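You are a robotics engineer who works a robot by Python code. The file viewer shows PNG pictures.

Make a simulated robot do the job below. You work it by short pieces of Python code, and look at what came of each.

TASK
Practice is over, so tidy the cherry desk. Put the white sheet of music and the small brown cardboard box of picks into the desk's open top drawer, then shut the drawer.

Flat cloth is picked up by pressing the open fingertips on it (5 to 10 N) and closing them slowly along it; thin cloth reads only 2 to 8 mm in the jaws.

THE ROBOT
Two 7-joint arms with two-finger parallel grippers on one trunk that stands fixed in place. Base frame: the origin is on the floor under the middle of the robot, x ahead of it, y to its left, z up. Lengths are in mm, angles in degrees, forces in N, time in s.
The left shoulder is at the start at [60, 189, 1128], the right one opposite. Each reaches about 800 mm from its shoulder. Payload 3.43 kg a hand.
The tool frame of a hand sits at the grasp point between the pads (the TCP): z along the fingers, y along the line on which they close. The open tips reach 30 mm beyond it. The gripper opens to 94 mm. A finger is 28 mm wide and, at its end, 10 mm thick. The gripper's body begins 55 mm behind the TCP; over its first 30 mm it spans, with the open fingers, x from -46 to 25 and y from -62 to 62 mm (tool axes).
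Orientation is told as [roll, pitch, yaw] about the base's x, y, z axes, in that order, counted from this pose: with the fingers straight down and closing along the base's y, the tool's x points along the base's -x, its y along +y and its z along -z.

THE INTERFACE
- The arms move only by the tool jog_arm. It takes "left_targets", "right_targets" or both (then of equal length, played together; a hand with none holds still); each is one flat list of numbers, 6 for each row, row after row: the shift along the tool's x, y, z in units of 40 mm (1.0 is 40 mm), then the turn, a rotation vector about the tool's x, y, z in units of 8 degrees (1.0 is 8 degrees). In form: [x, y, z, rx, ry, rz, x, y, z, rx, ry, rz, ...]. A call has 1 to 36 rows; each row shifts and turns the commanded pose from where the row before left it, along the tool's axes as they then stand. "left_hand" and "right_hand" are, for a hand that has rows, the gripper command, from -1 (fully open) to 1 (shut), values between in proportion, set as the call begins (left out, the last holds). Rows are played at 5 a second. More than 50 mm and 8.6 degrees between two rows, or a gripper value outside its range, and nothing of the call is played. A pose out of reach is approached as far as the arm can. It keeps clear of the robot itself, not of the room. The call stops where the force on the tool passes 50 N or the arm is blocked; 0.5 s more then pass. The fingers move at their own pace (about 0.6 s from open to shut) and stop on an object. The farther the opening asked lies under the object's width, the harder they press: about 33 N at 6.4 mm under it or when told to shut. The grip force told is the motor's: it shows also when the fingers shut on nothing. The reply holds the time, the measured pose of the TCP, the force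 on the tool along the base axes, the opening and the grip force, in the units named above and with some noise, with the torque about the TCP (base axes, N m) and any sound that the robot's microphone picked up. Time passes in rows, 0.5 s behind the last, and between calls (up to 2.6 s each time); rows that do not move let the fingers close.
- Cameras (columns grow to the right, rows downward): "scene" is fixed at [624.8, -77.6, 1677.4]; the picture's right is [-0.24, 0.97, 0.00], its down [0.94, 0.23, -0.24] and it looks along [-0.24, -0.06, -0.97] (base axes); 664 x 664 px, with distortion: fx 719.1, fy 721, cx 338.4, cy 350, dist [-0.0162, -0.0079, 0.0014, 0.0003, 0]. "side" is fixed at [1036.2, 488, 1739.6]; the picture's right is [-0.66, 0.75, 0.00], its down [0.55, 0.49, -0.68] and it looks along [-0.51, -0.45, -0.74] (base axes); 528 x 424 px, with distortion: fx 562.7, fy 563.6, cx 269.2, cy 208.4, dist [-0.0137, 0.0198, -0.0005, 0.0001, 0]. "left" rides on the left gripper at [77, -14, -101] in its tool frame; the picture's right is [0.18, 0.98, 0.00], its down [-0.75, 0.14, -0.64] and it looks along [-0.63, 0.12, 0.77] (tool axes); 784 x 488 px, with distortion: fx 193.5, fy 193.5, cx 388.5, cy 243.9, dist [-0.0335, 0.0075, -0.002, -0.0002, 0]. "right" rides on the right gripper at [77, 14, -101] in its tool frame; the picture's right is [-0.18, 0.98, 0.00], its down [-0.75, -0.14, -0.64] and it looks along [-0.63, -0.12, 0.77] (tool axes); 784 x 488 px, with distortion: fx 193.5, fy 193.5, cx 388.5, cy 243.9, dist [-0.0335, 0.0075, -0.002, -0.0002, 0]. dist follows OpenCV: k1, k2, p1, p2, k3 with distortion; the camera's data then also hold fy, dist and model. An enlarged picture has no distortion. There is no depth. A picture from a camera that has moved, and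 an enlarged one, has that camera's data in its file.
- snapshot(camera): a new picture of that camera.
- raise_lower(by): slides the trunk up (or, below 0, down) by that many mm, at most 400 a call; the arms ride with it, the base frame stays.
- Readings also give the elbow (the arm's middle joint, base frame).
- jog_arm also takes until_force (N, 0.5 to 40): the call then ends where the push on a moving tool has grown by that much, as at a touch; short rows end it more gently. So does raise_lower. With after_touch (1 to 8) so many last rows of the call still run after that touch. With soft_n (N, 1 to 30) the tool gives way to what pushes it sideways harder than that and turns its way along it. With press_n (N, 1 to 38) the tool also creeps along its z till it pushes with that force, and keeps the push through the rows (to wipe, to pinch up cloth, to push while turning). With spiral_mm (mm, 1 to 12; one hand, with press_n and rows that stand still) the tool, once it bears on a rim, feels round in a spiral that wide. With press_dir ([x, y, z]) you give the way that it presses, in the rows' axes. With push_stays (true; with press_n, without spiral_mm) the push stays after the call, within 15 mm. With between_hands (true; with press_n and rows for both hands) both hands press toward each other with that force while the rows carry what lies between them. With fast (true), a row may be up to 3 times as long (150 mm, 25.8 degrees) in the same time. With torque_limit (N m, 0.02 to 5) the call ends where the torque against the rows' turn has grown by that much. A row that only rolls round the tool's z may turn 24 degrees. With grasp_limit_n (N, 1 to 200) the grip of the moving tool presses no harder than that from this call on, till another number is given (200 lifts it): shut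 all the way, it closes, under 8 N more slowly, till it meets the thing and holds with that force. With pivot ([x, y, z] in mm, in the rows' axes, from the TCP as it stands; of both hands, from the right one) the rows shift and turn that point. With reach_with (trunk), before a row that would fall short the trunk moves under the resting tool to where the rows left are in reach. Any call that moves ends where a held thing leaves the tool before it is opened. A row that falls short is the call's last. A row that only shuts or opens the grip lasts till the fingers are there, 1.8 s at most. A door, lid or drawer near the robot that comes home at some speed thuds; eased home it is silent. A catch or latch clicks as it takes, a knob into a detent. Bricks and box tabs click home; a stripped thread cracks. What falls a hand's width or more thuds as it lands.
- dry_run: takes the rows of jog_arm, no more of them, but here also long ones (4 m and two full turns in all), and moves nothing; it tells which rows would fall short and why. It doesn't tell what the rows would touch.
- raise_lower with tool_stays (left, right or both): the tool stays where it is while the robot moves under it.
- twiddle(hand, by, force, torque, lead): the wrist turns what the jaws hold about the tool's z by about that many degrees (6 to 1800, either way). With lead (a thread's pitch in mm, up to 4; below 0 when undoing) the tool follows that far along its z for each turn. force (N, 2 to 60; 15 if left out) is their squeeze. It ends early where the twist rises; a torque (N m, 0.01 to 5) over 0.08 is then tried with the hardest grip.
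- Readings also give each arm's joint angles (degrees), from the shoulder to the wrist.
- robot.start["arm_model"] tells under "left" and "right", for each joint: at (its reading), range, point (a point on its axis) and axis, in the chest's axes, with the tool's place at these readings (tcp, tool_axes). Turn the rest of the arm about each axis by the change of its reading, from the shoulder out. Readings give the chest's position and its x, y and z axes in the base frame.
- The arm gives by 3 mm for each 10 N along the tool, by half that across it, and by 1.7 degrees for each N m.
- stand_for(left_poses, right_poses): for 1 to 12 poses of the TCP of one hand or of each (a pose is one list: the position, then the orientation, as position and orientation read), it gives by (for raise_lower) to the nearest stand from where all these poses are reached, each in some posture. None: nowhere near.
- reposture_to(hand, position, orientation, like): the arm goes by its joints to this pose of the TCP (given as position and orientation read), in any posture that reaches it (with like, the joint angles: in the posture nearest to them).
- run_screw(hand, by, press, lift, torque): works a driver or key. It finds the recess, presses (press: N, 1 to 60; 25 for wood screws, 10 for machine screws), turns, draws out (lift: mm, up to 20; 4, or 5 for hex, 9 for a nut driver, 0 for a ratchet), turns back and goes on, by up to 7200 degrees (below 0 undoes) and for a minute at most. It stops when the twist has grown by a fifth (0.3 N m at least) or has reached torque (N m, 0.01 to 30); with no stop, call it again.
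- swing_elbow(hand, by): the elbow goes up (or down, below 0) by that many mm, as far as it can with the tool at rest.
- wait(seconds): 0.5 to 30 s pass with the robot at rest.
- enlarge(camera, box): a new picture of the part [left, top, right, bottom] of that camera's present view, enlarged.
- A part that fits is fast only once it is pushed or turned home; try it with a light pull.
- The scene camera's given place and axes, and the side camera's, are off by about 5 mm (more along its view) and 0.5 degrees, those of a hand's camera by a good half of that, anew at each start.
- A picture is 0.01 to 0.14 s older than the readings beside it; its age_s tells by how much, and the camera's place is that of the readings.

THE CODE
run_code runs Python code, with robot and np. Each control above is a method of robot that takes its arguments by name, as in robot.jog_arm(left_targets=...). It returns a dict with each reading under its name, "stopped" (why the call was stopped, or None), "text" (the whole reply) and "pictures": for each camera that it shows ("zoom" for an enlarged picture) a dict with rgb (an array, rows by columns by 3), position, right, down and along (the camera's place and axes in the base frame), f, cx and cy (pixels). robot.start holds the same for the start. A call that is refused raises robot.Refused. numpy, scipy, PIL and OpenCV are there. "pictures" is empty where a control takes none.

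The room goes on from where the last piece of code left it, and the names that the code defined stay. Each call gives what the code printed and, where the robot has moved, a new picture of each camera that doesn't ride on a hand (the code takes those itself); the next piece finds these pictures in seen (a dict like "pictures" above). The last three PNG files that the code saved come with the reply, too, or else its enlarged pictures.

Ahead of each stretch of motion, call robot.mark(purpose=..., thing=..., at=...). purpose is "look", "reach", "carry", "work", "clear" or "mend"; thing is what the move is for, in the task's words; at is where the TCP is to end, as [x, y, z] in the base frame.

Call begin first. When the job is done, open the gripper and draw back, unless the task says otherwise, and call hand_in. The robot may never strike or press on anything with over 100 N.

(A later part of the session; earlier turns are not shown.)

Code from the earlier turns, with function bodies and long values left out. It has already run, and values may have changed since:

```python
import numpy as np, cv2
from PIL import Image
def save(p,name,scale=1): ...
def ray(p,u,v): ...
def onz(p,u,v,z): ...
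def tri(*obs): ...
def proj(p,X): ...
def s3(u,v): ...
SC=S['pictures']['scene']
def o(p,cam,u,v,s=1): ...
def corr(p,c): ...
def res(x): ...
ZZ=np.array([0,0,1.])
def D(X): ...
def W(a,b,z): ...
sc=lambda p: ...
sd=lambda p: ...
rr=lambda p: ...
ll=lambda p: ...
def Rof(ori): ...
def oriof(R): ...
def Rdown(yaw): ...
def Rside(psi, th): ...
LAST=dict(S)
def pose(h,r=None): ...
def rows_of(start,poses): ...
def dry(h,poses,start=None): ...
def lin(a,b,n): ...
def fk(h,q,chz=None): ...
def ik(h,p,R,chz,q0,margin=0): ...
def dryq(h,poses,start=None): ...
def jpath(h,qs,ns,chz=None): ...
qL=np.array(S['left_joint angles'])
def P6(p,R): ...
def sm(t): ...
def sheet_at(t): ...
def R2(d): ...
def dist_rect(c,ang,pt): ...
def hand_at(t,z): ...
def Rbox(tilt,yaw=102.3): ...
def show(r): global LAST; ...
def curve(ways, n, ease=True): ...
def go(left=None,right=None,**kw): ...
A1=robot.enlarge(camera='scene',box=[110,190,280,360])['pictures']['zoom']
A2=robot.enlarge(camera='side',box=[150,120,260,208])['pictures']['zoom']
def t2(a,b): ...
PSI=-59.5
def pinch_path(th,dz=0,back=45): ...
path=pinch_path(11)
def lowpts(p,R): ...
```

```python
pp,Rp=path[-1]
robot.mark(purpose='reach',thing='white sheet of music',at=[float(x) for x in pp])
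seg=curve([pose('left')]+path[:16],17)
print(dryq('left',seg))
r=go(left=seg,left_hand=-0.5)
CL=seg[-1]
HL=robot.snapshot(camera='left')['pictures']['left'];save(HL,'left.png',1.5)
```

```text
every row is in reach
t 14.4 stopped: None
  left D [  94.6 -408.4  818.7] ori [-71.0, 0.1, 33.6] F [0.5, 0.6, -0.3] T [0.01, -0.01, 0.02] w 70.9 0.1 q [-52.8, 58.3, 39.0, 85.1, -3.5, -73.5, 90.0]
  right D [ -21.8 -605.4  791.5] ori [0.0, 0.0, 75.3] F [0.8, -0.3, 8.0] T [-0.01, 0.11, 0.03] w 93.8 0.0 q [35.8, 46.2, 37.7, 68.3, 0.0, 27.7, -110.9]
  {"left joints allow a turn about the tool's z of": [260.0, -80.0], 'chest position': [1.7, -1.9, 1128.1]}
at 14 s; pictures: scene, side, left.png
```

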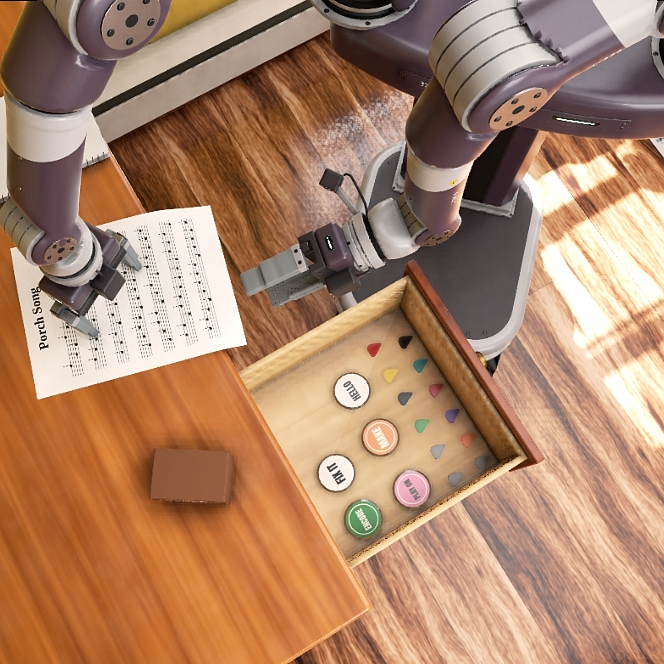

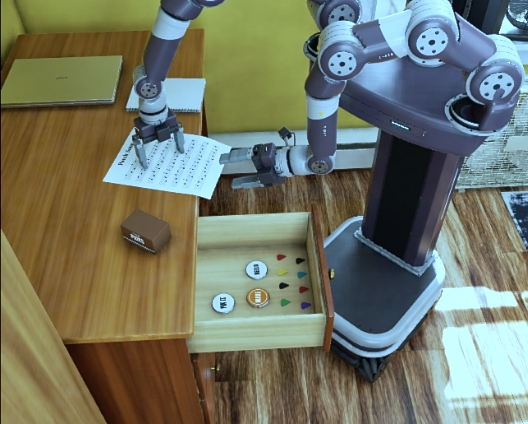

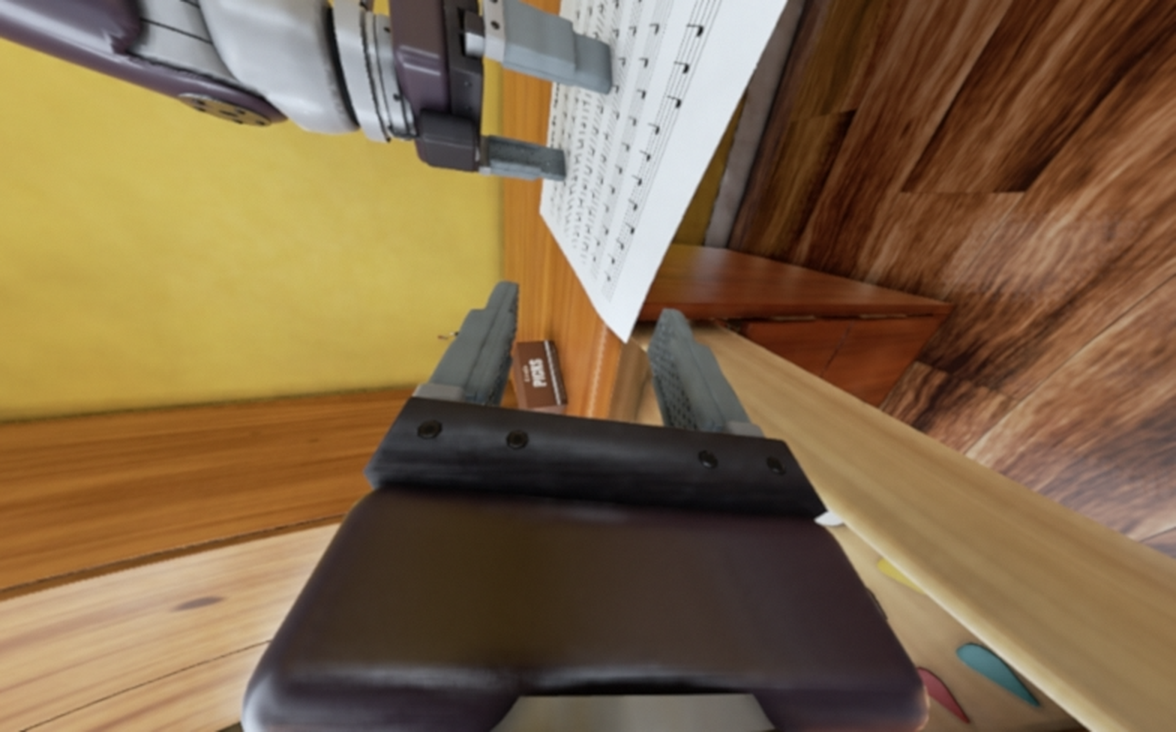

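```python
L2=robot.enlarge(camera='left',box=[360,195,510,288])['pictures']['zoom'];save(L2,'l2.png',1.5)
for q in [(435,-620,594),(435,-660,594),(435,-700,594),(435,-660,712),(435,-700,712),(300,-660,594),(127,-480,756)]:
    print(q,proj(L2,W(*q))[0]*1.5)
```

```text
(435, -620, 594) [476.6 858.9]
(435, -660, 594) [425.8 781.2]
(435, -700, 594) [380.4 711.7]
(435, -660, 712) [133.3 838. ]
(435, -700, 712) [101.  759.9]
(300, -660, 594) [499.3 487.5]
(127, -480, 756) [407.4 288.2]
at 14 s; pictures: l2.png
```

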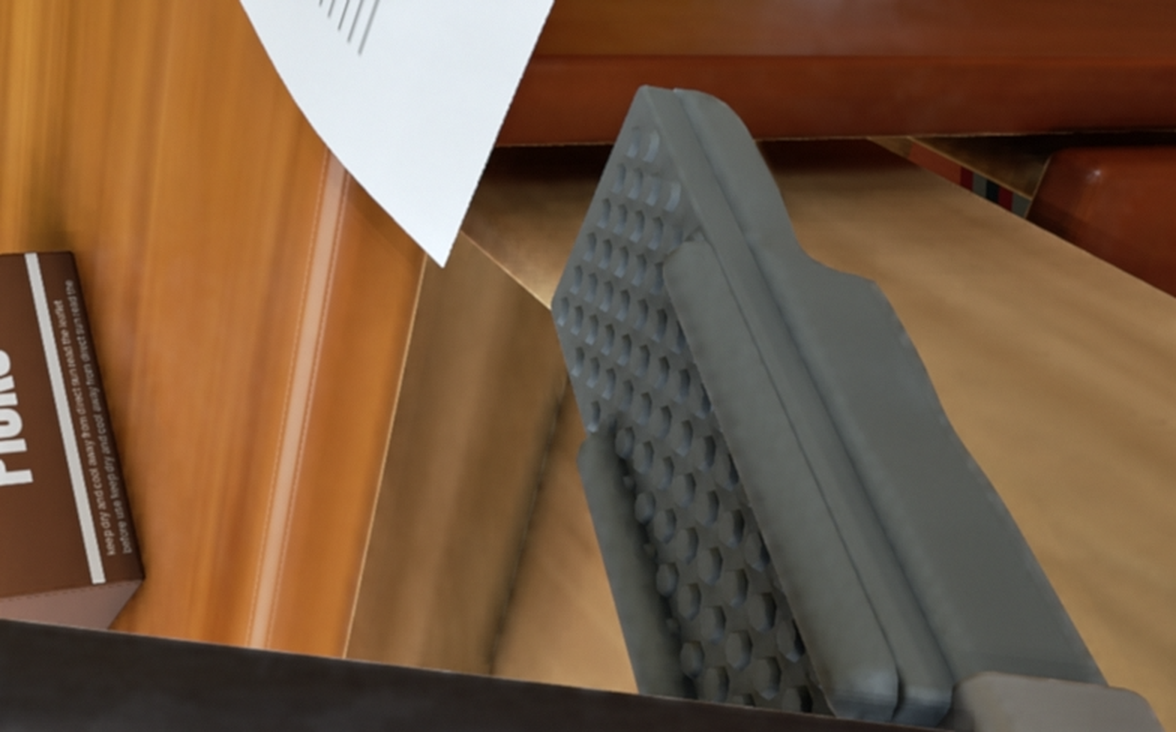

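```python
for P_ in (L2,ll(L2)):
    print('back wall',[D(onz(P_,q[0]/1.5,q[1]/1.5,592)) for q in [(560,385),(525,520),(493,670)]])
    print('box low',D(onz(P_,144/1.5,580/1.5,761.5)),D(onz(P_,75/1.5,252/1.5,761.5)))
    oo,d=ray(P_,444/1.5,267/1.5);X=W(127.2,-479.8,756);print('corner',D(oo+d*(d@(X-oo))))
    for q in [(760,60),(700,160),(660,245)]:
        pass
print('edge line',[D(onz(HL,q[0]/1.5,q[1]/1.5,z)) for q in [(787,0),(700,180)] for z in (745,750)])
def hang(c,th,L=250,n=25):
    from scipy.optimize import minimize
    h=L/n
    def E(a):
        k=np.diff(np.r_[np.radians(th),a]);w=np.ones(n);w[0]=2
        z=-np.cumsum(np.sin(a))*h;zm=z+np.sin(a)*h/2
        return (0.5*c**3*np.sum(w*k*k)/h+np.sum(zm)*h)/1e3
    a=minimize(E,np.full(n,1.)).x
    return np.sum(np.cos(a))*h,-np.sum(np.sin(a))*h,np.degrees(a[-1])
for c in (60,75,90):
    print(c,[np.round(hang(c,th)) for th in (0,15,30,45,60)])
```

```text
back wall [array([ 251.6, -645.1,  592. ]), array([ 303.3, -644.8,  592. ]), array([ 364.5, -640.8,  592. ])]
box low [ 236.9 -556.4  761.5] [ 188.4 -625.8  761.5]
corner [ 123.2 -478.8  751.2]
back wall [array([ 253.2, -645.9,  592. ]), array([ 305.2, -645.8,  592. ]), array([ 366.9, -642.1,  592. ])]
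box low [ 239.2 -558.   761.5] [ 190.  -627.8  761.5]
corner [ 124.  -478.5  751.4]
edge line [array([ -41.6, -428.3,  745. ]), array([ -38.4, -423.1,  750. ]), array([  15.5, -450.7,  745. ]), array([  16.3, -444.5,  750. ])]
60 [array([  48., -232.,   89.]), array([  41., -237.,   89.]), array([  34., -242.,   89.]), array([  26., -245.,   90.]), array([  17., -248.,   90.])]
75 [array([  74., -223.,   85.]), array([  63., -231.,   86.]), array([  52., -238.,   87.]), array([  39., -243.,   88.]), array([  27., -247.,   88.])]
90 [array([ 106., -210.,   78.]), array([  91., -222.,   80.]), array([  74., -232.,   82.]), array([  56., -240.,   84.]), array([  38., -245.,   86.])]
at 14 s; pictures: none, as the robot has not moved
```

```python
Rp=Rside(PSI,11);pp=W(22,-456,762)
ways=[CL,(W(52,-411,780),Rside(-59,13)),(W(32,-420,763),Rp),(pp,Rp)]
seg=curve(ways,9)
print([D(s[0]) for s in seg]);t=dryq('left',seg,CL);print(t)
if 'every row' in t:
    robot.mark(purpose='reach',thing='white sheet of music',at=[float(x) for x in pp])
    r=go(left=seg,ls=CL);CL=seg[-1]
    HL=robot.snapshot(camera='left')['pictures']['left'];save(HL,'left.png',1.5)
    A2=robot.enlarge(camera='side',box=[160,120,290,224])['pictures']['zoom'];save(A2,'a2.png',2)
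```

```text
[array([  89.2, -408.9,  810.4]), array([  78.4, -407.8,  801.8]), array([  66. , -408.2,  791.8]), array([  54.2, -410.4,  781.9]), array([  42.3, -413.9,  770.4]), array([  31.5, -420.5,  763. ]), array([  24.9, -432.6,  762.3]), array([  22.4, -447. ,  762. ]), array([  22., -456.,  762.])]
every row is in reach
t 16.7 stopped: stopped in row 8 (left hand): the arm was blocked (arm near the robot's body); the commanded pose is now the measured one
  left D [  27.1 -425.5  764.9] ori [-79.0, 0.0, 30.4] F [-0.5, 0.3, -0.3] T [-0.02, 0.0, -0.01] w 70.9 0.1 q [-61.9, 81.1, 26.5, 72.2, 2.4, -78.9, 89.9]
  right D [ -21.7 -605.4  791.2] ori [0.1, -0.1, 75.1] F [0.2, -0.2, 1.3] T [0.02, 0.0, 0.0] w 93.9 0.0 q [35.7, 46.7, 37.8, 68.0, 0.1, 27.4, -110.9]
  {"left joints allow a turn about the tool's z of": [260.0, -80.0], 'chest position': [1.8, -2.4, 1133.8], 'stops so far': 1, 'stopped in row 8 (left hand)': "the arm was blocked (arm near the robot's body); the commanded pose is now the measured one"}
at 17 s; pictures: scene, side, left.png, a2.png
```

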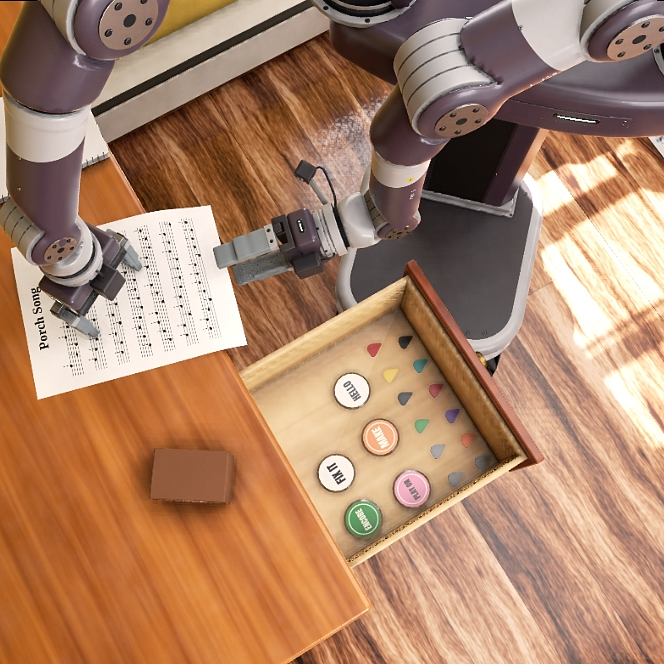

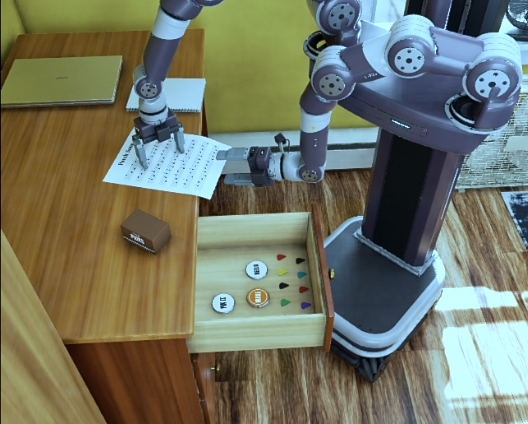

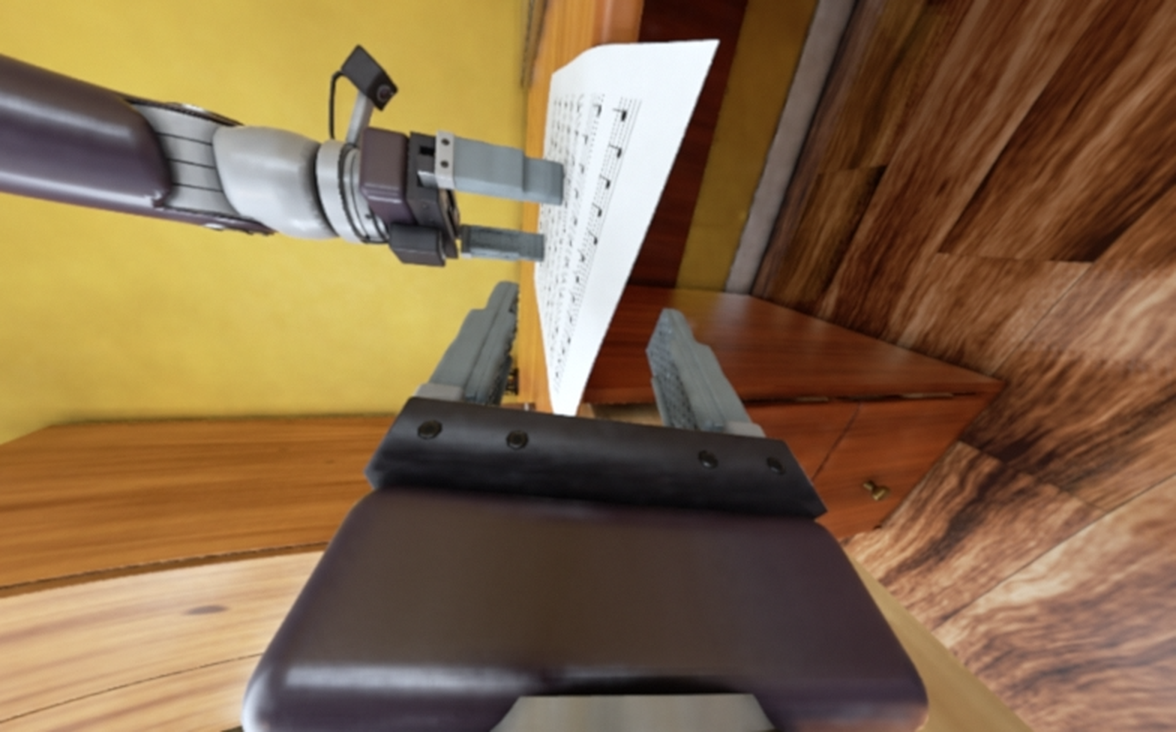

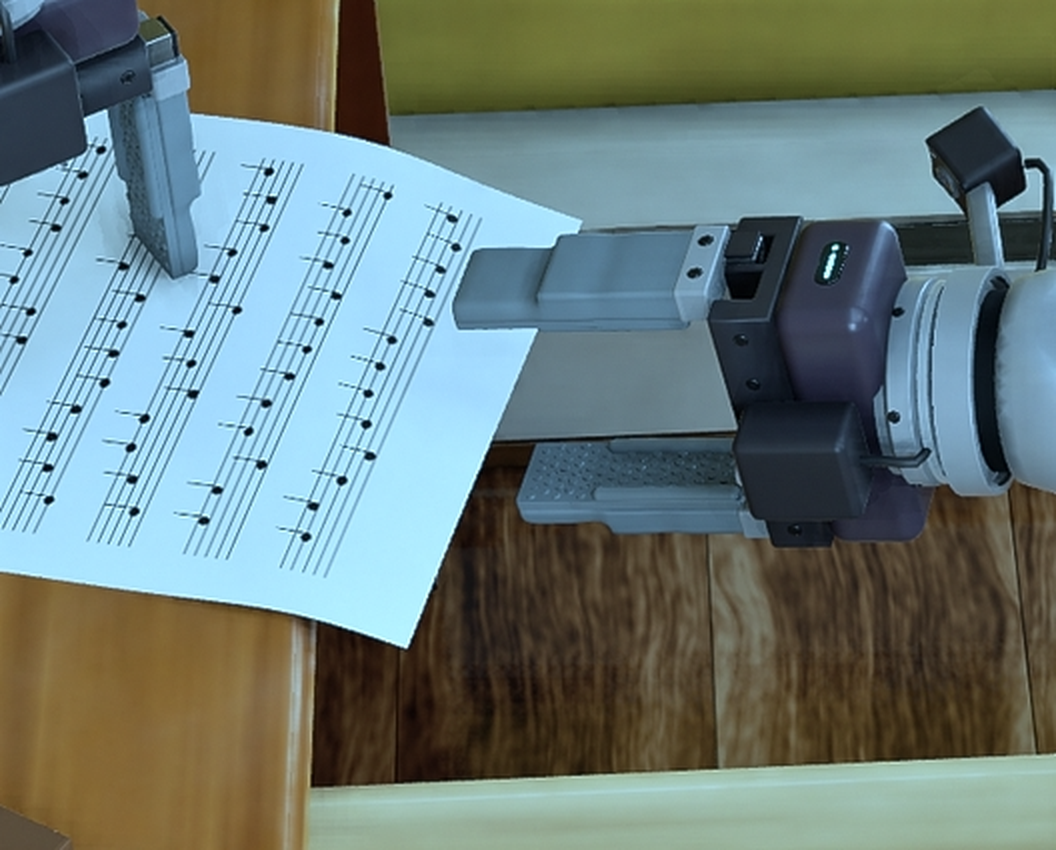

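```python
print(LAST['left_elbow']); print(fk('left',LAST['left_joint angles'],1133.8)[2])
cur=pose('left')
seg=lin(cur,(pp,Rp),3)
print(dryq('left',seg))
print(dryq('left',seg+[(pp+ZZ*30,Rp),(pp+ZZ*100,Rp),(W(100,-440,950),Rside(-55,11)),(W(293,-430,950),Rside(-45,11)),(W(293,-430,830),Rside(-45,11)),(W(293,-400,760),Rside(-45,25)),(W(293,-360,640),Rside(-45,65))]))
```

```text
[199.1, -72.5, 1075.7]
[[  59.9  189.1 1034.2]
 [  59.7  189.1 1134.2]
 [ 133.6   50.8 1159. ]
 [ 200.   -73.5 1078.1]
 [ 216.6 -104.4  991.7]
 [ 217.3 -105.   807.7]
 [ 252.1 -164.3  794.5]]
every row is in reach
every row is in reach
at 17 s; pictures: scene, side
```

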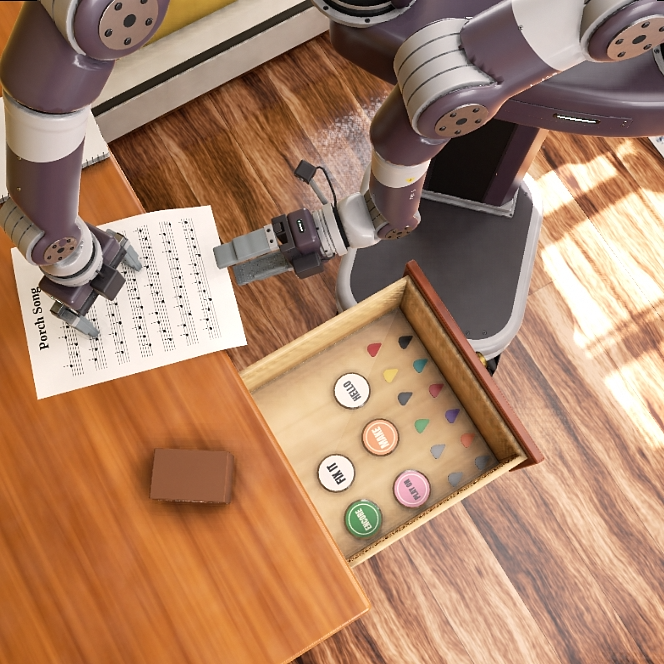

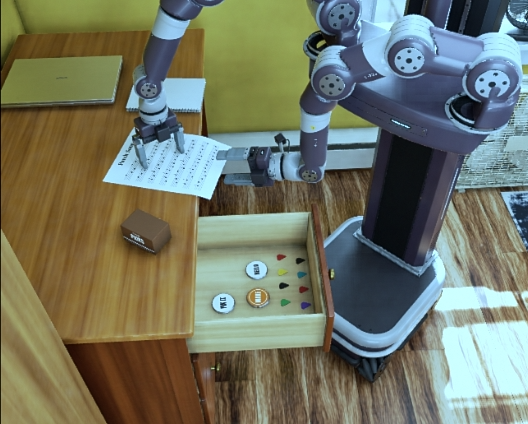

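```python
robot.mark(purpose='reach',thing='white sheet of music',at=[float(x) for x in pp])
r=go(left=lin(cur,(pp,Rp),4));CL=(pp,Rp)
HL=robot.snapshot(camera='left')['pictures']['left'];save(HL,'left.png',1.5)
A2=robot.enlarge(camera='side',box=[160,120,290,224])['pictures']['zoom'];save(A2,'a2.png',2)
```

```text
t 18.4 stopped: None
  left D [  23.6 -455.   762.3] ori [-79.0, -0.1, 30.4] F [0.6, -0.5, -0.2] T [0.02, 0.0, -0.01] w 70.9 0.2 q [-61.3, 84.4, 19.2, 71.3, 1.9, -73.9, 89.8]
  right D [ -22.1 -605.1  791.3] ori [0.1, -0.1, 75.1] F [0.6, 0.3, 1.4] T [-0.02, 0.04, 0.03] w 94.0 0.1 q [35.8, 45.2, 37.9, 69.0, 0.1, 27.8, -111.0]
  {"left joints allow a turn about the tool's z of": [260.0, -80.0], 'chest position': [2.1, -2.9, 1124.2], 'stops so far': 1}
at 18 s; pictures: scene, side, left.png, a2.png
```

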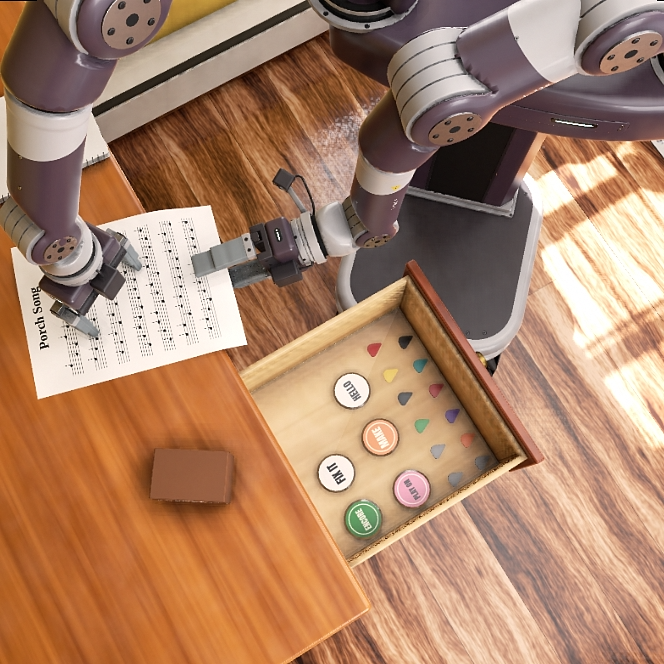

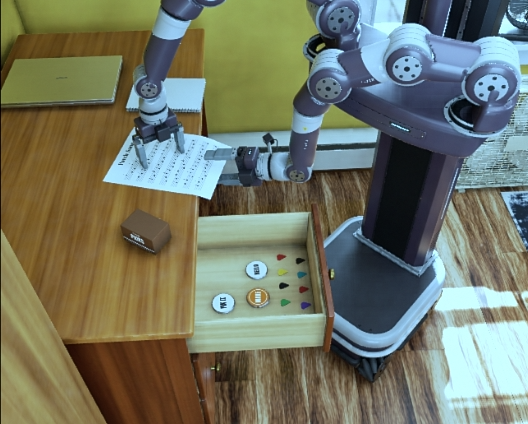

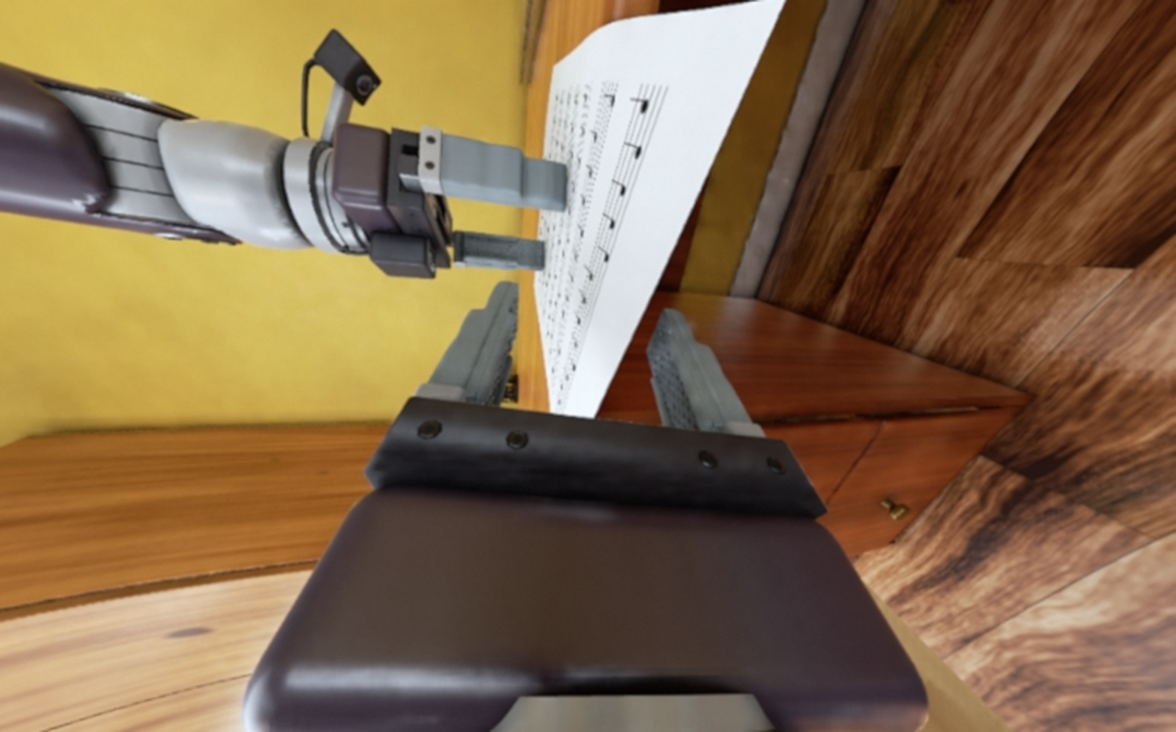

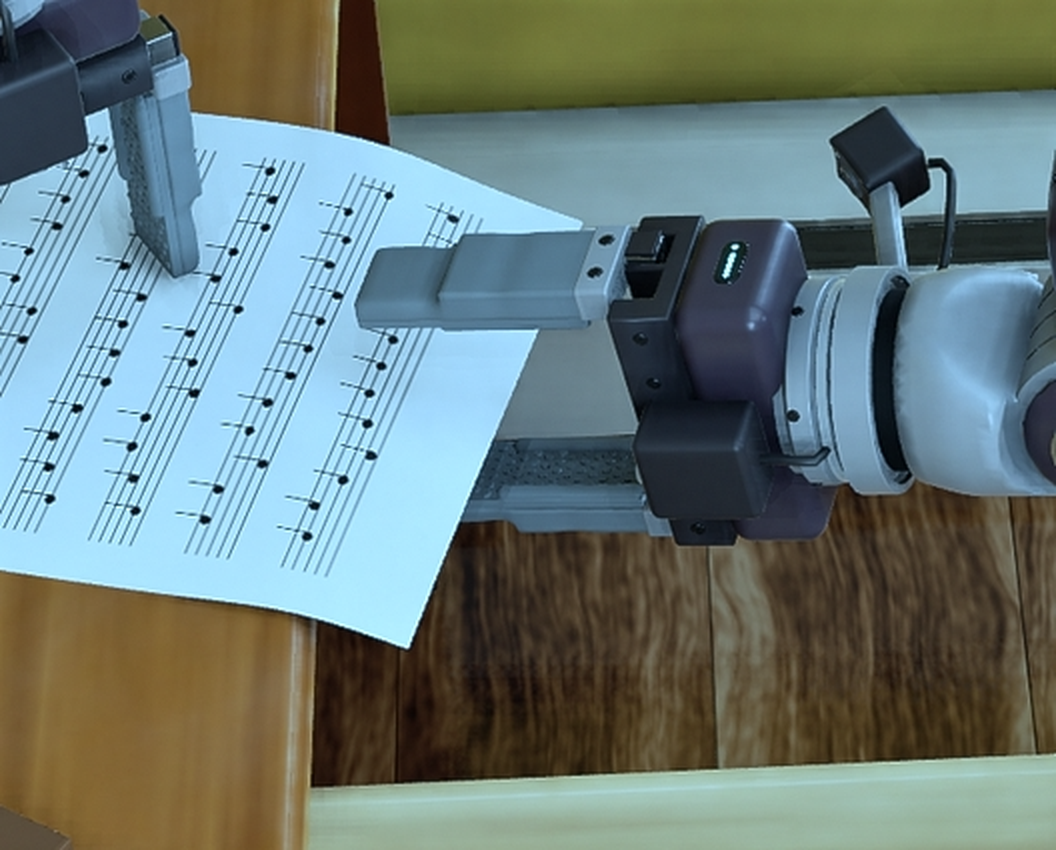

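```python
g=(pp+ZZ*6,Rp)
robot.mark(purpose='reach',thing='white sheet of music',at=[float(x) for x in g[0]])
r=go(left=lin(CL,g,2)+[g]*2,ls=CL,left_hand=1);CL=g
pr,Rr=pose('right');up=(pr+ZZ*100,Rr)
robot.mark(purpose='clear',thing='white sheet of music',at=[float(x) for x in up[0]])
r=go(right=curve([(pr,Rr),up],5));CR=up
HL=robot.snapshot(camera='left')['pictures']['left'];save(HL,'left.png',1.5)
ways=[CL,(W(35,-455,860),Rside(-59.5,11)),(W(75,-435,975),Rside(-58,13)),(W(170,-397,1005),Rside(-53,14)),(W(293,-385,985),Rside(-45,14))]
carry=curve(ways,22)
print(dryq('left',carry,CL))
print([round(float((p-205*R[:,2])[0])) for p,R in carry])
```

```text
t 19.3 stopped: None
  left D [  24.2 -455.2  767.9] ori [-78.8, 0.0, 30.7] F [0.6, 0.9, 0.4] T [0.0, 0.0, 0.05] w 6.4 32.5 q [-61.3, 83.1, 19.5, 72.4, 1.9, -73.9, 89.8]
  right D [ -22.2 -605.1  791.3] ori [0.0, 0.0, 75.2] F [0.1, -0.5, 0.6] T [-0.03, 0.03, 0.01] w 94.0 0.0 q [35.8, 45.2, 37.9, 69.0, 0.1, 27.9, -111.0]
  {"left joints allow a turn about the tool's z of": [260.0, -80.0], 'chest position': [2.1, -2.8, 1124.2], 'stops so far': 1}
t 20.7 stopped: None
  left D [  24.  -455.2  767.9] ori [-78.8, 0.0, 30.7] F [0.0, 0.4, 0.2] T [0.02, 0.0, 0.02] w 6.4 33.5 q [-61.3, 83.1, 19.5, 72.4, 1.9, -73.8, 89.8]
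  right D [ -21.3 -604.9  889.5] ori [-0.2, -0.1, 75.1] F [0.1, -0.2, -0.1] T [0.0, 0.05, -0.03] w 94.0 0.1 q [35.7, 31.1, 35.1, 76.7, 0.2, 36.9, -110.9]
  {"right joints allow a turn about the tool's z of": [280.0, -60.0], 'chest position': [2.0, -2.8, 1124.2], 'stops so far': 1}
every row is in reach
[237, 238, 240, 242, 244, 246, 247, 249, 250, 253, 255, 258, 263, 270, 277, 284, 292, 301, 311, 322, 333, 339]
at 21 s; pictures: scene, side, left.png
```

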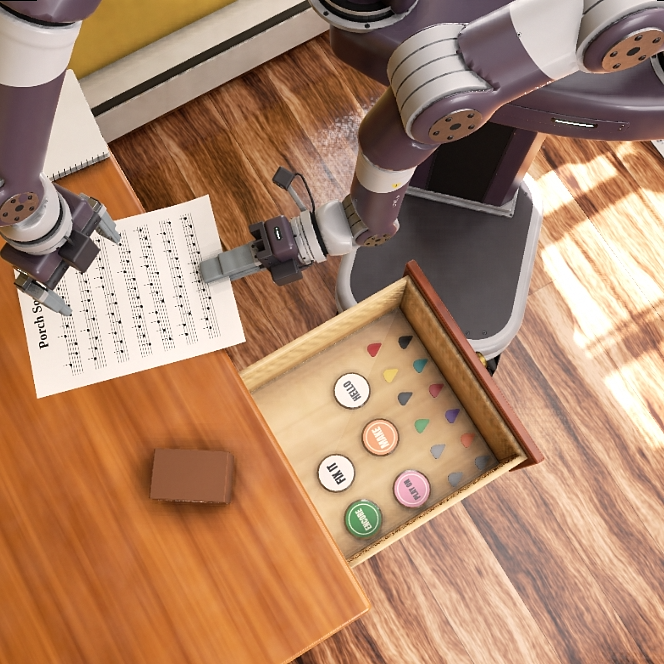

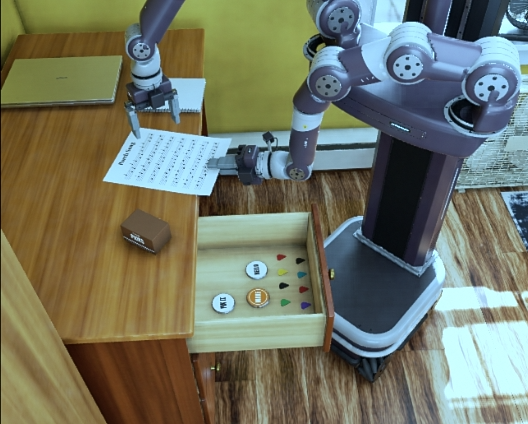

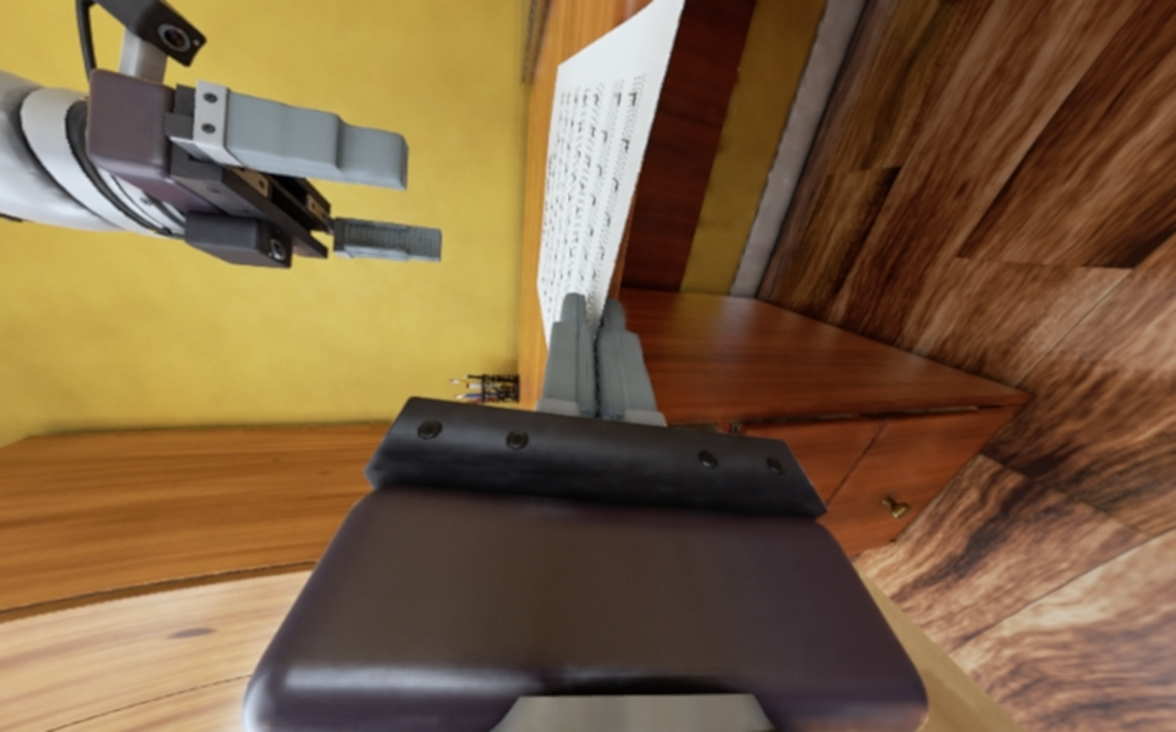

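```python
robot.mark(purpose='carry',thing='white sheet of music',at=[float(x) for x in carry[-1][0]])
r=go(left=carry,ls=CL)
if not r['stopped']: CL=carry[-1]
HL=robot.snapshot(camera='left')['pictures']['left'];save(HL,'left.png',1.5)
A2=robot.enlarge(camera='side',box=[120,110,380,320])['pictures']['zoom'];save(A2,'a2.png',2)
```

```text
t 25.7 stopped: None
  left D [ 293.7 -384.6  986.2] ori [-75.9, -0.1, 44.9] F [0.4, 0.2, 0.0] T [-0.02, 0.01, -0.02] w 6.4 33.2 q [-21.7, 33.2, 27.3, 114.9, -23.9, -71.7, 91.8]
  right D [ -21.4 -605.   889. ] ori [-0.1, -0.1, 75.1] F [-0.4, -0.8, 0.4] T [-0.01, 0.0, -0.02] w 94.0 0.2 q [35.8, 31.3, 35.1, 76.6, 0.2, 36.9, -111.2]
  {"left joints allow a turn about the tool's z of": [260.0, -80.0], 'chest position': [1.5, -1.7, 1123.9], 'stops so far': 1}
at 26 s; pictures: scene, side, left.png, a2.png
```

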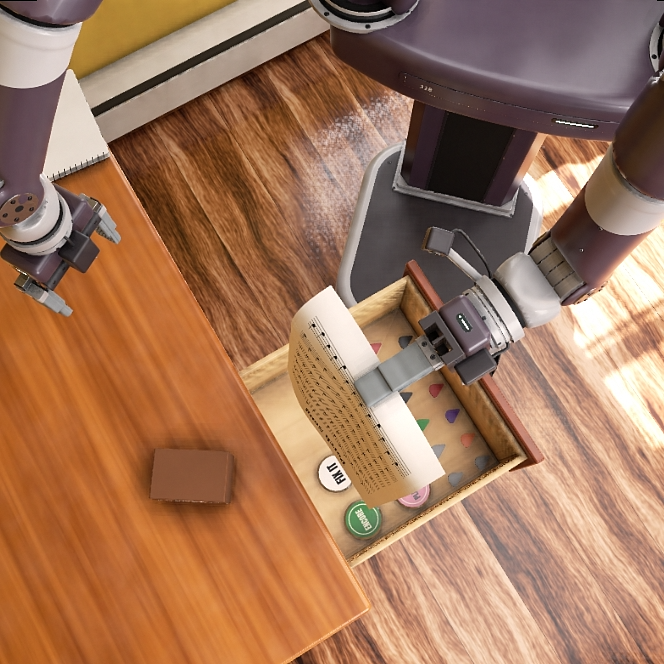

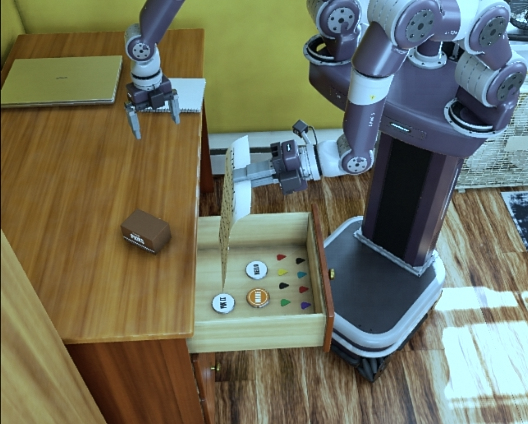

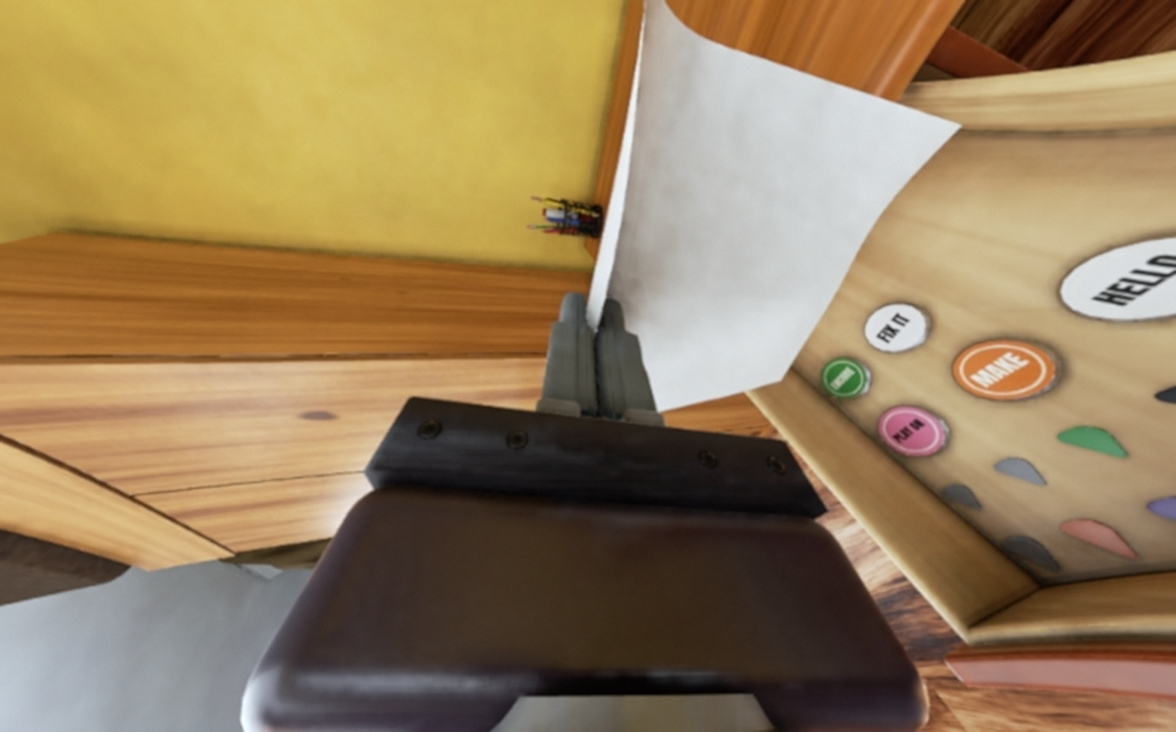

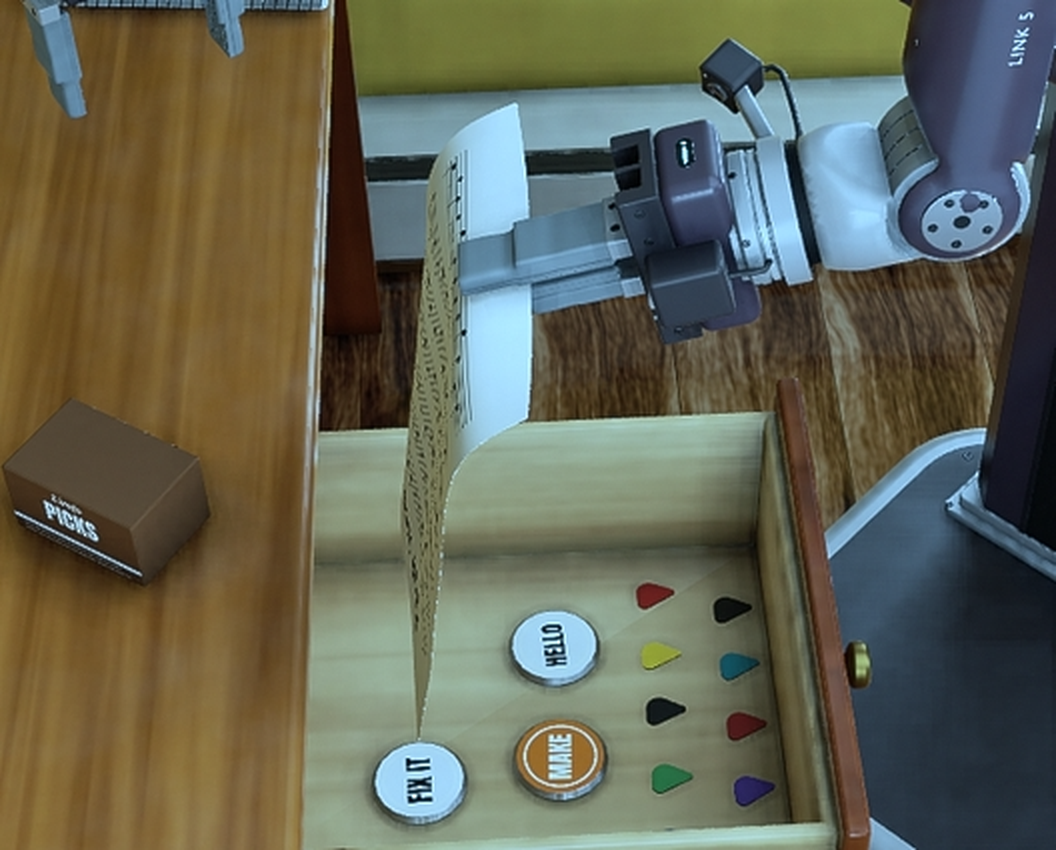

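```python
A1=robot.enlarge(camera='scene',box=[250,275,490,515])['pictures']['zoom'];save(A1,'a1.png',1.5)
X,e=tri((ll(HL),782/1.5,381/1.5),(sd(A2),420/2,741/2));print('+a corner',D(X),e)
for z in (735,745,755): print('-a corner',D(onz(ll(HL),962/1.5,125/1.5,z)),'mid',D(onz(ll(HL),862/1.5,243/1.5,z)))
print('held corners',D(tri((sc(seen['scene']),331,286),(sd(A2),516/2,103/2))[0]),D(tri((sc(seen['scene']),445,474),(sd(A2),528/2,420/2))[0]))
```

```text
+a corner [ 383.2 -448.8  730.2] [1.2, 1.2]
-a corner [ 168.6 -461.6  735. ] mid [ 244.5 -466.7  735. ]
-a corner [ 170.2 -455.7  745. ] mid [ 243.5 -460.7  745. ]
-a corner [ 171.8 -449.8  755. ] mid [ 242.5 -454.6  755. ]
held corners [ 186.9 -384.2 1001.1] [ 399.1 -386.   997. ]
at 27 s; pictures: a1.png
```

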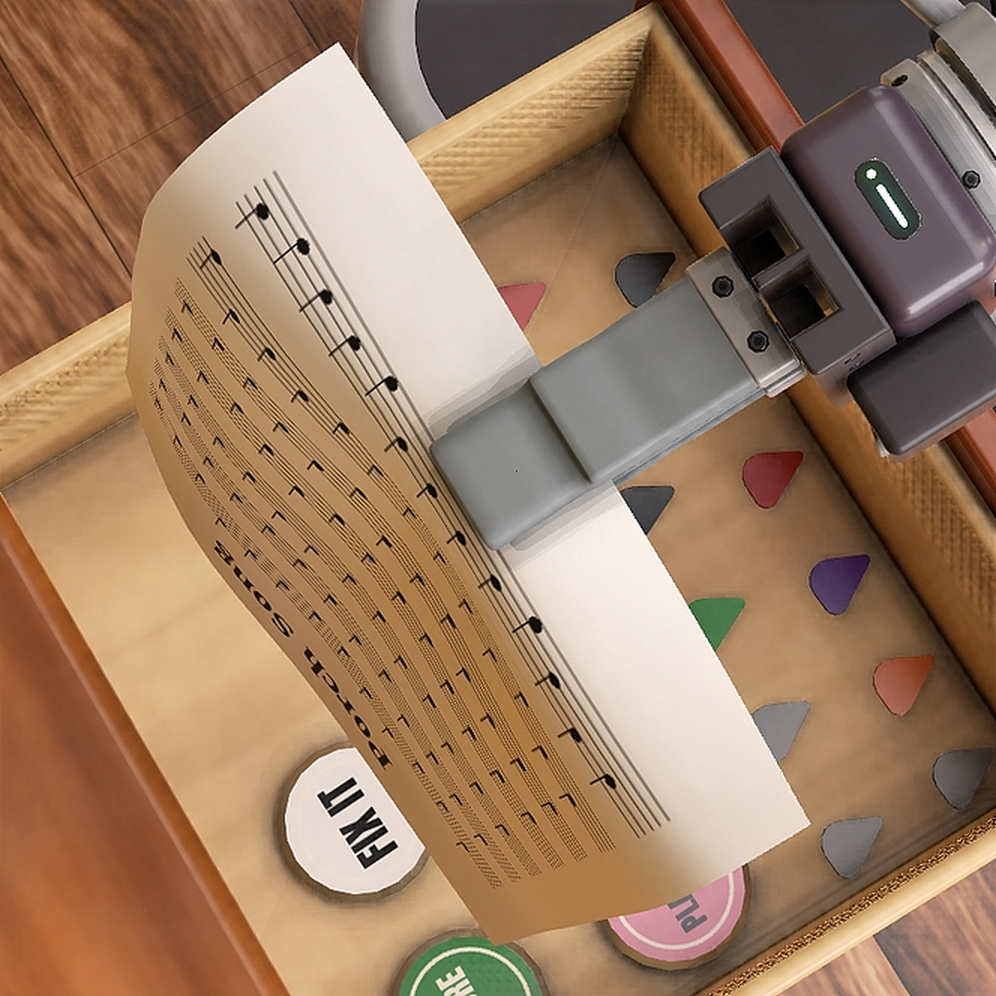

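```python
from scipy.optimize import minimize
def simulate(traj,c=57,mu=0.4,L=252,n=21,zf=596):
    h=L/n;a=np.full(n,1.3);prev=None;Nn=np.zeros(n);out=[];kp=40.
    for (b,z,th) in traj:
        t=np.radians(th);x0=-b+27*np.cos(t);z0=z-27*np.sin(t)
        def geo(a): return x0+np.cumsum(np.cos(a))*h,z0-np.cumsum(np.sin(a))*h
        def E(a):
            x,zz=geo(a);k=np.diff(np.r_[t,a]);w=np.ones(n);w[0]=2
            m=np.full(n,h);m[-1]=h/2
            pen=np.maximum(zf-zz,0);e=0.5*c**3*np.sum(w*k*k)/h+np.sum(m*zz)+0.5*kp*np.sum(pen**2)
            gz=m-kp*pen;gx=np.zeros(n)
            pw=np.maximum(243-x,0);e+=0.5*kp*np.sum(pw**2);gx-=kp*pw
            if prev is not None:
                dx=x-prev;s=np.sqrt(dx*dx+0.01);e+=mu*np.sum(Nn*s);gx+=mu*Nn*dx/s
            Gx=np.cumsum(gx[::-1])[::-1];Gz=np.cumsum(gz[::-1])[::-1]
            g=-Gx*np.sin(a)*h-Gz*np.cos(a)*h;mk=c**3*w*k/h;g+=mk;g[:-1]-=mk[1:]
            return e/1e3,g/1e3
        for it in range(3):
            a=minimize(E,a,jac=True,method='L-BFGS-B',options=dict(maxiter=400,ftol=1e-13,gtol=1e-6)).x
            x,zz=geo(a);Nn=0.5*Nn+0.5*kp*np.maximum(zf-zz,0)
        prev=x.copy();out.append((np.r_[-x0,-x],np.r_[z0,zz]))
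    return out
def dense(K,step=3):
    K=np.array(K,float);o_=[K[0]]
    for p,q in zip(K[:-1],K[1:]):
        m=int(max(np.abs(q-p).max()/step,1));o_+=[p+(q-p)*s for s in np.arange(1,m+1)/m]
    return o_
for c in (50,55,60):
    s=simulate([(-385,986,14)],c=c)[-1];print(c,s[0][-1],s[1][-1])
def draw(runs,name):
    im=np.full((520,480*len(runs),3),255,np.uint8)
    for j,(tr,out) in enumerate(runs):
        T=lambda b,z:(int(j*480+b+670),int(1090-z))
        for P in [[(-670,761),(-506,761),(-506,733),(-670,733)],[(-648,712),(-648,593),(-240,593),(-240,712),(-234,712),(-234,730),(-216,730),(-216,590)]]:
            cv2.polylines(im,[np.array([T(*q) for q in P])],False,(0,0,0),1)
        idx=list(range(0,len(out),10))+[len(out)-1]
        for i in idx:
            col=(int(255*i/len(out)),0,int(255-255*i/len(out)))
            cv2.polylines(im,[np.array([T(*q) for q in zip(*out[i])])],False,col,1)
            b,z,th=tr[i];t=np.radians(th);zv=np.array([-np.cos(t),-np.sin(t)]);yv=np.array([np.sin(t),-np.cos(t)])
            if i==idx[-1] or i%30==0:
                pts=[np.array([b,z])+zv*s+yv*y for s,y in [(30,12),(-55,20),(-55,62),(-115,62),(-115,45),(-240,45),(-240,-45),(-115,-45),(-115,-62),(-55,-62),(-55,-20),(30,-12)]]
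                cv2.polylines(im,[np.array([T(*q) for q in pts])],True,(0,160,0),1)
    Image.fromarray(im).save(name)
K=[(-440,875,35),(-440,852,38),(-400,835,45),(-365,795,55),(-365,700,65),(-385,640,62)]
runs=[]
for mu in (0.3,0.6,1.0):
    tr=dense(K);out=simulate(tr,c=55,mu=mu);runs.append((tr,out));print(mu,'tip',out[0][0][-1],out[-1][0][-1])
draw(runs,'sim.png')
```

```text
50 -440.860099636644 736.6936030236826
55 -446.39097316203606 738.4393760053703
60 -452.526746943931 740.2966984324756
0.3 tip -488.27436797878386 -485.0187247243118
0.6 tip -488.27436797878386 -486.01577456625716
1.0 tip -488.27436797878386 -486.3678207909335
at 27 s; pictures: sim.png
```

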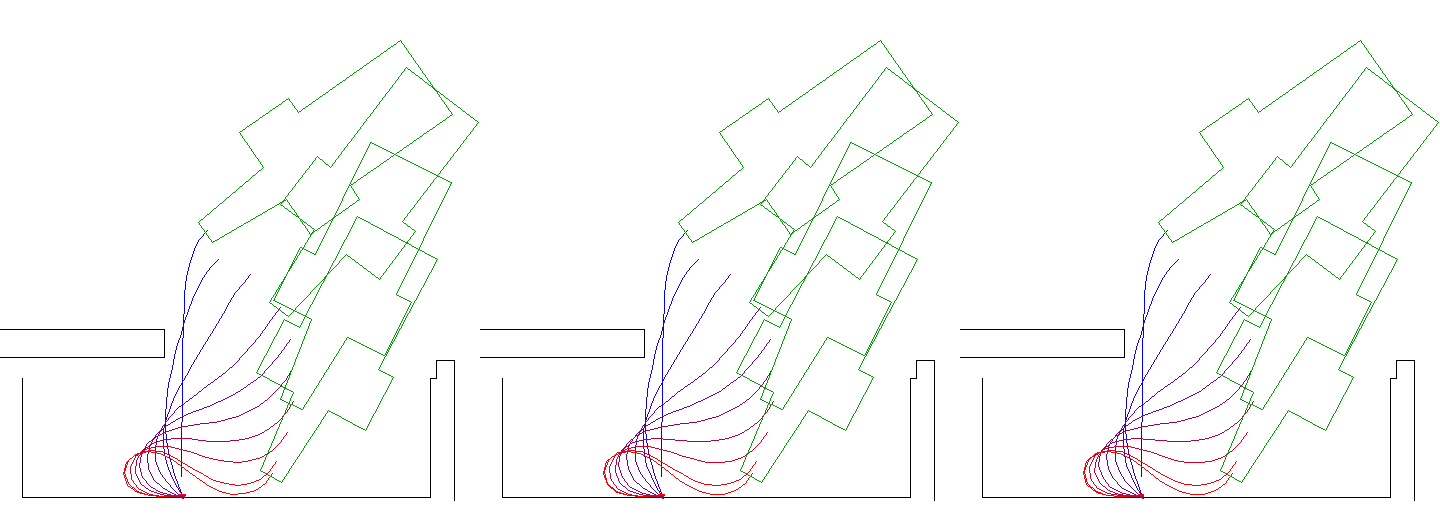

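```python
s=simulate([(-475,900,70)],c=60)[-1];print(s[0][-1],s[1][-1])
K=[(-478,885,70),(-478,873,70),(-440,868,74),(-400,854,78),(-360,826,82),(-335,780,85),(-330,700,85),(-335,650,85),(-400,642,80)]
runs=[]
for mu,zf in ((0.3,596),(0.6,596),(1.0,596)):
    tr=dense(K);out=simulate(tr,c=60,mu=mu,zf=zf);runs.append((tr,out));print(mu,'tip',[round(o_[0][-1]) for o_ in out[::10]],out[-1][0][-1])
draw(runs,'sim.png')
runs=[]
for mu,zf in ((0.4,590),(0.4,602),(0.4,608)):
    tr=dense(K);out=simulate(tr,c=60,mu=mu,zf=zf);runs.append((tr,out));print(mu,'tip',[round(o_[0][-1]) for o_ in out[::10]],out[-1][0][-1])
draw(runs,'sim2.png')
```

```text
-495.68809542954125 623.5320682002464
0.3 tip [-499, -495, -494, -488, -483, -480, -480, -499, -528, -555, -578, -612, -646] -646.2634162642089
0.6 tip [-499, -495, -495, -490, -487, -485, -484, -485, -486, -487, -487, -486, -486] -486.00412968709094
1.0 tip [-499, -495, -495, -492, -490, -488, -488, -488, -489, -489, -489, -489, -488] -488.43368076009136
0.4 tip [-499, -478, -457, -457, -457, -458, -459, -461, -463, -464, -464, -463, -463] -462.7357615012851
0.4 tip [-499, -499, -499, -498, -491, -487, -487, -489, -528, -557, -580, -614, -648] -648.2316702737287
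0.4 tip [-499, -498, -498, -499, -496, -493, -493, -495, -534, -561, -583, -616, -650] -649.9407841464464
at 27 s; pictures: sim.png, sim2.png
```

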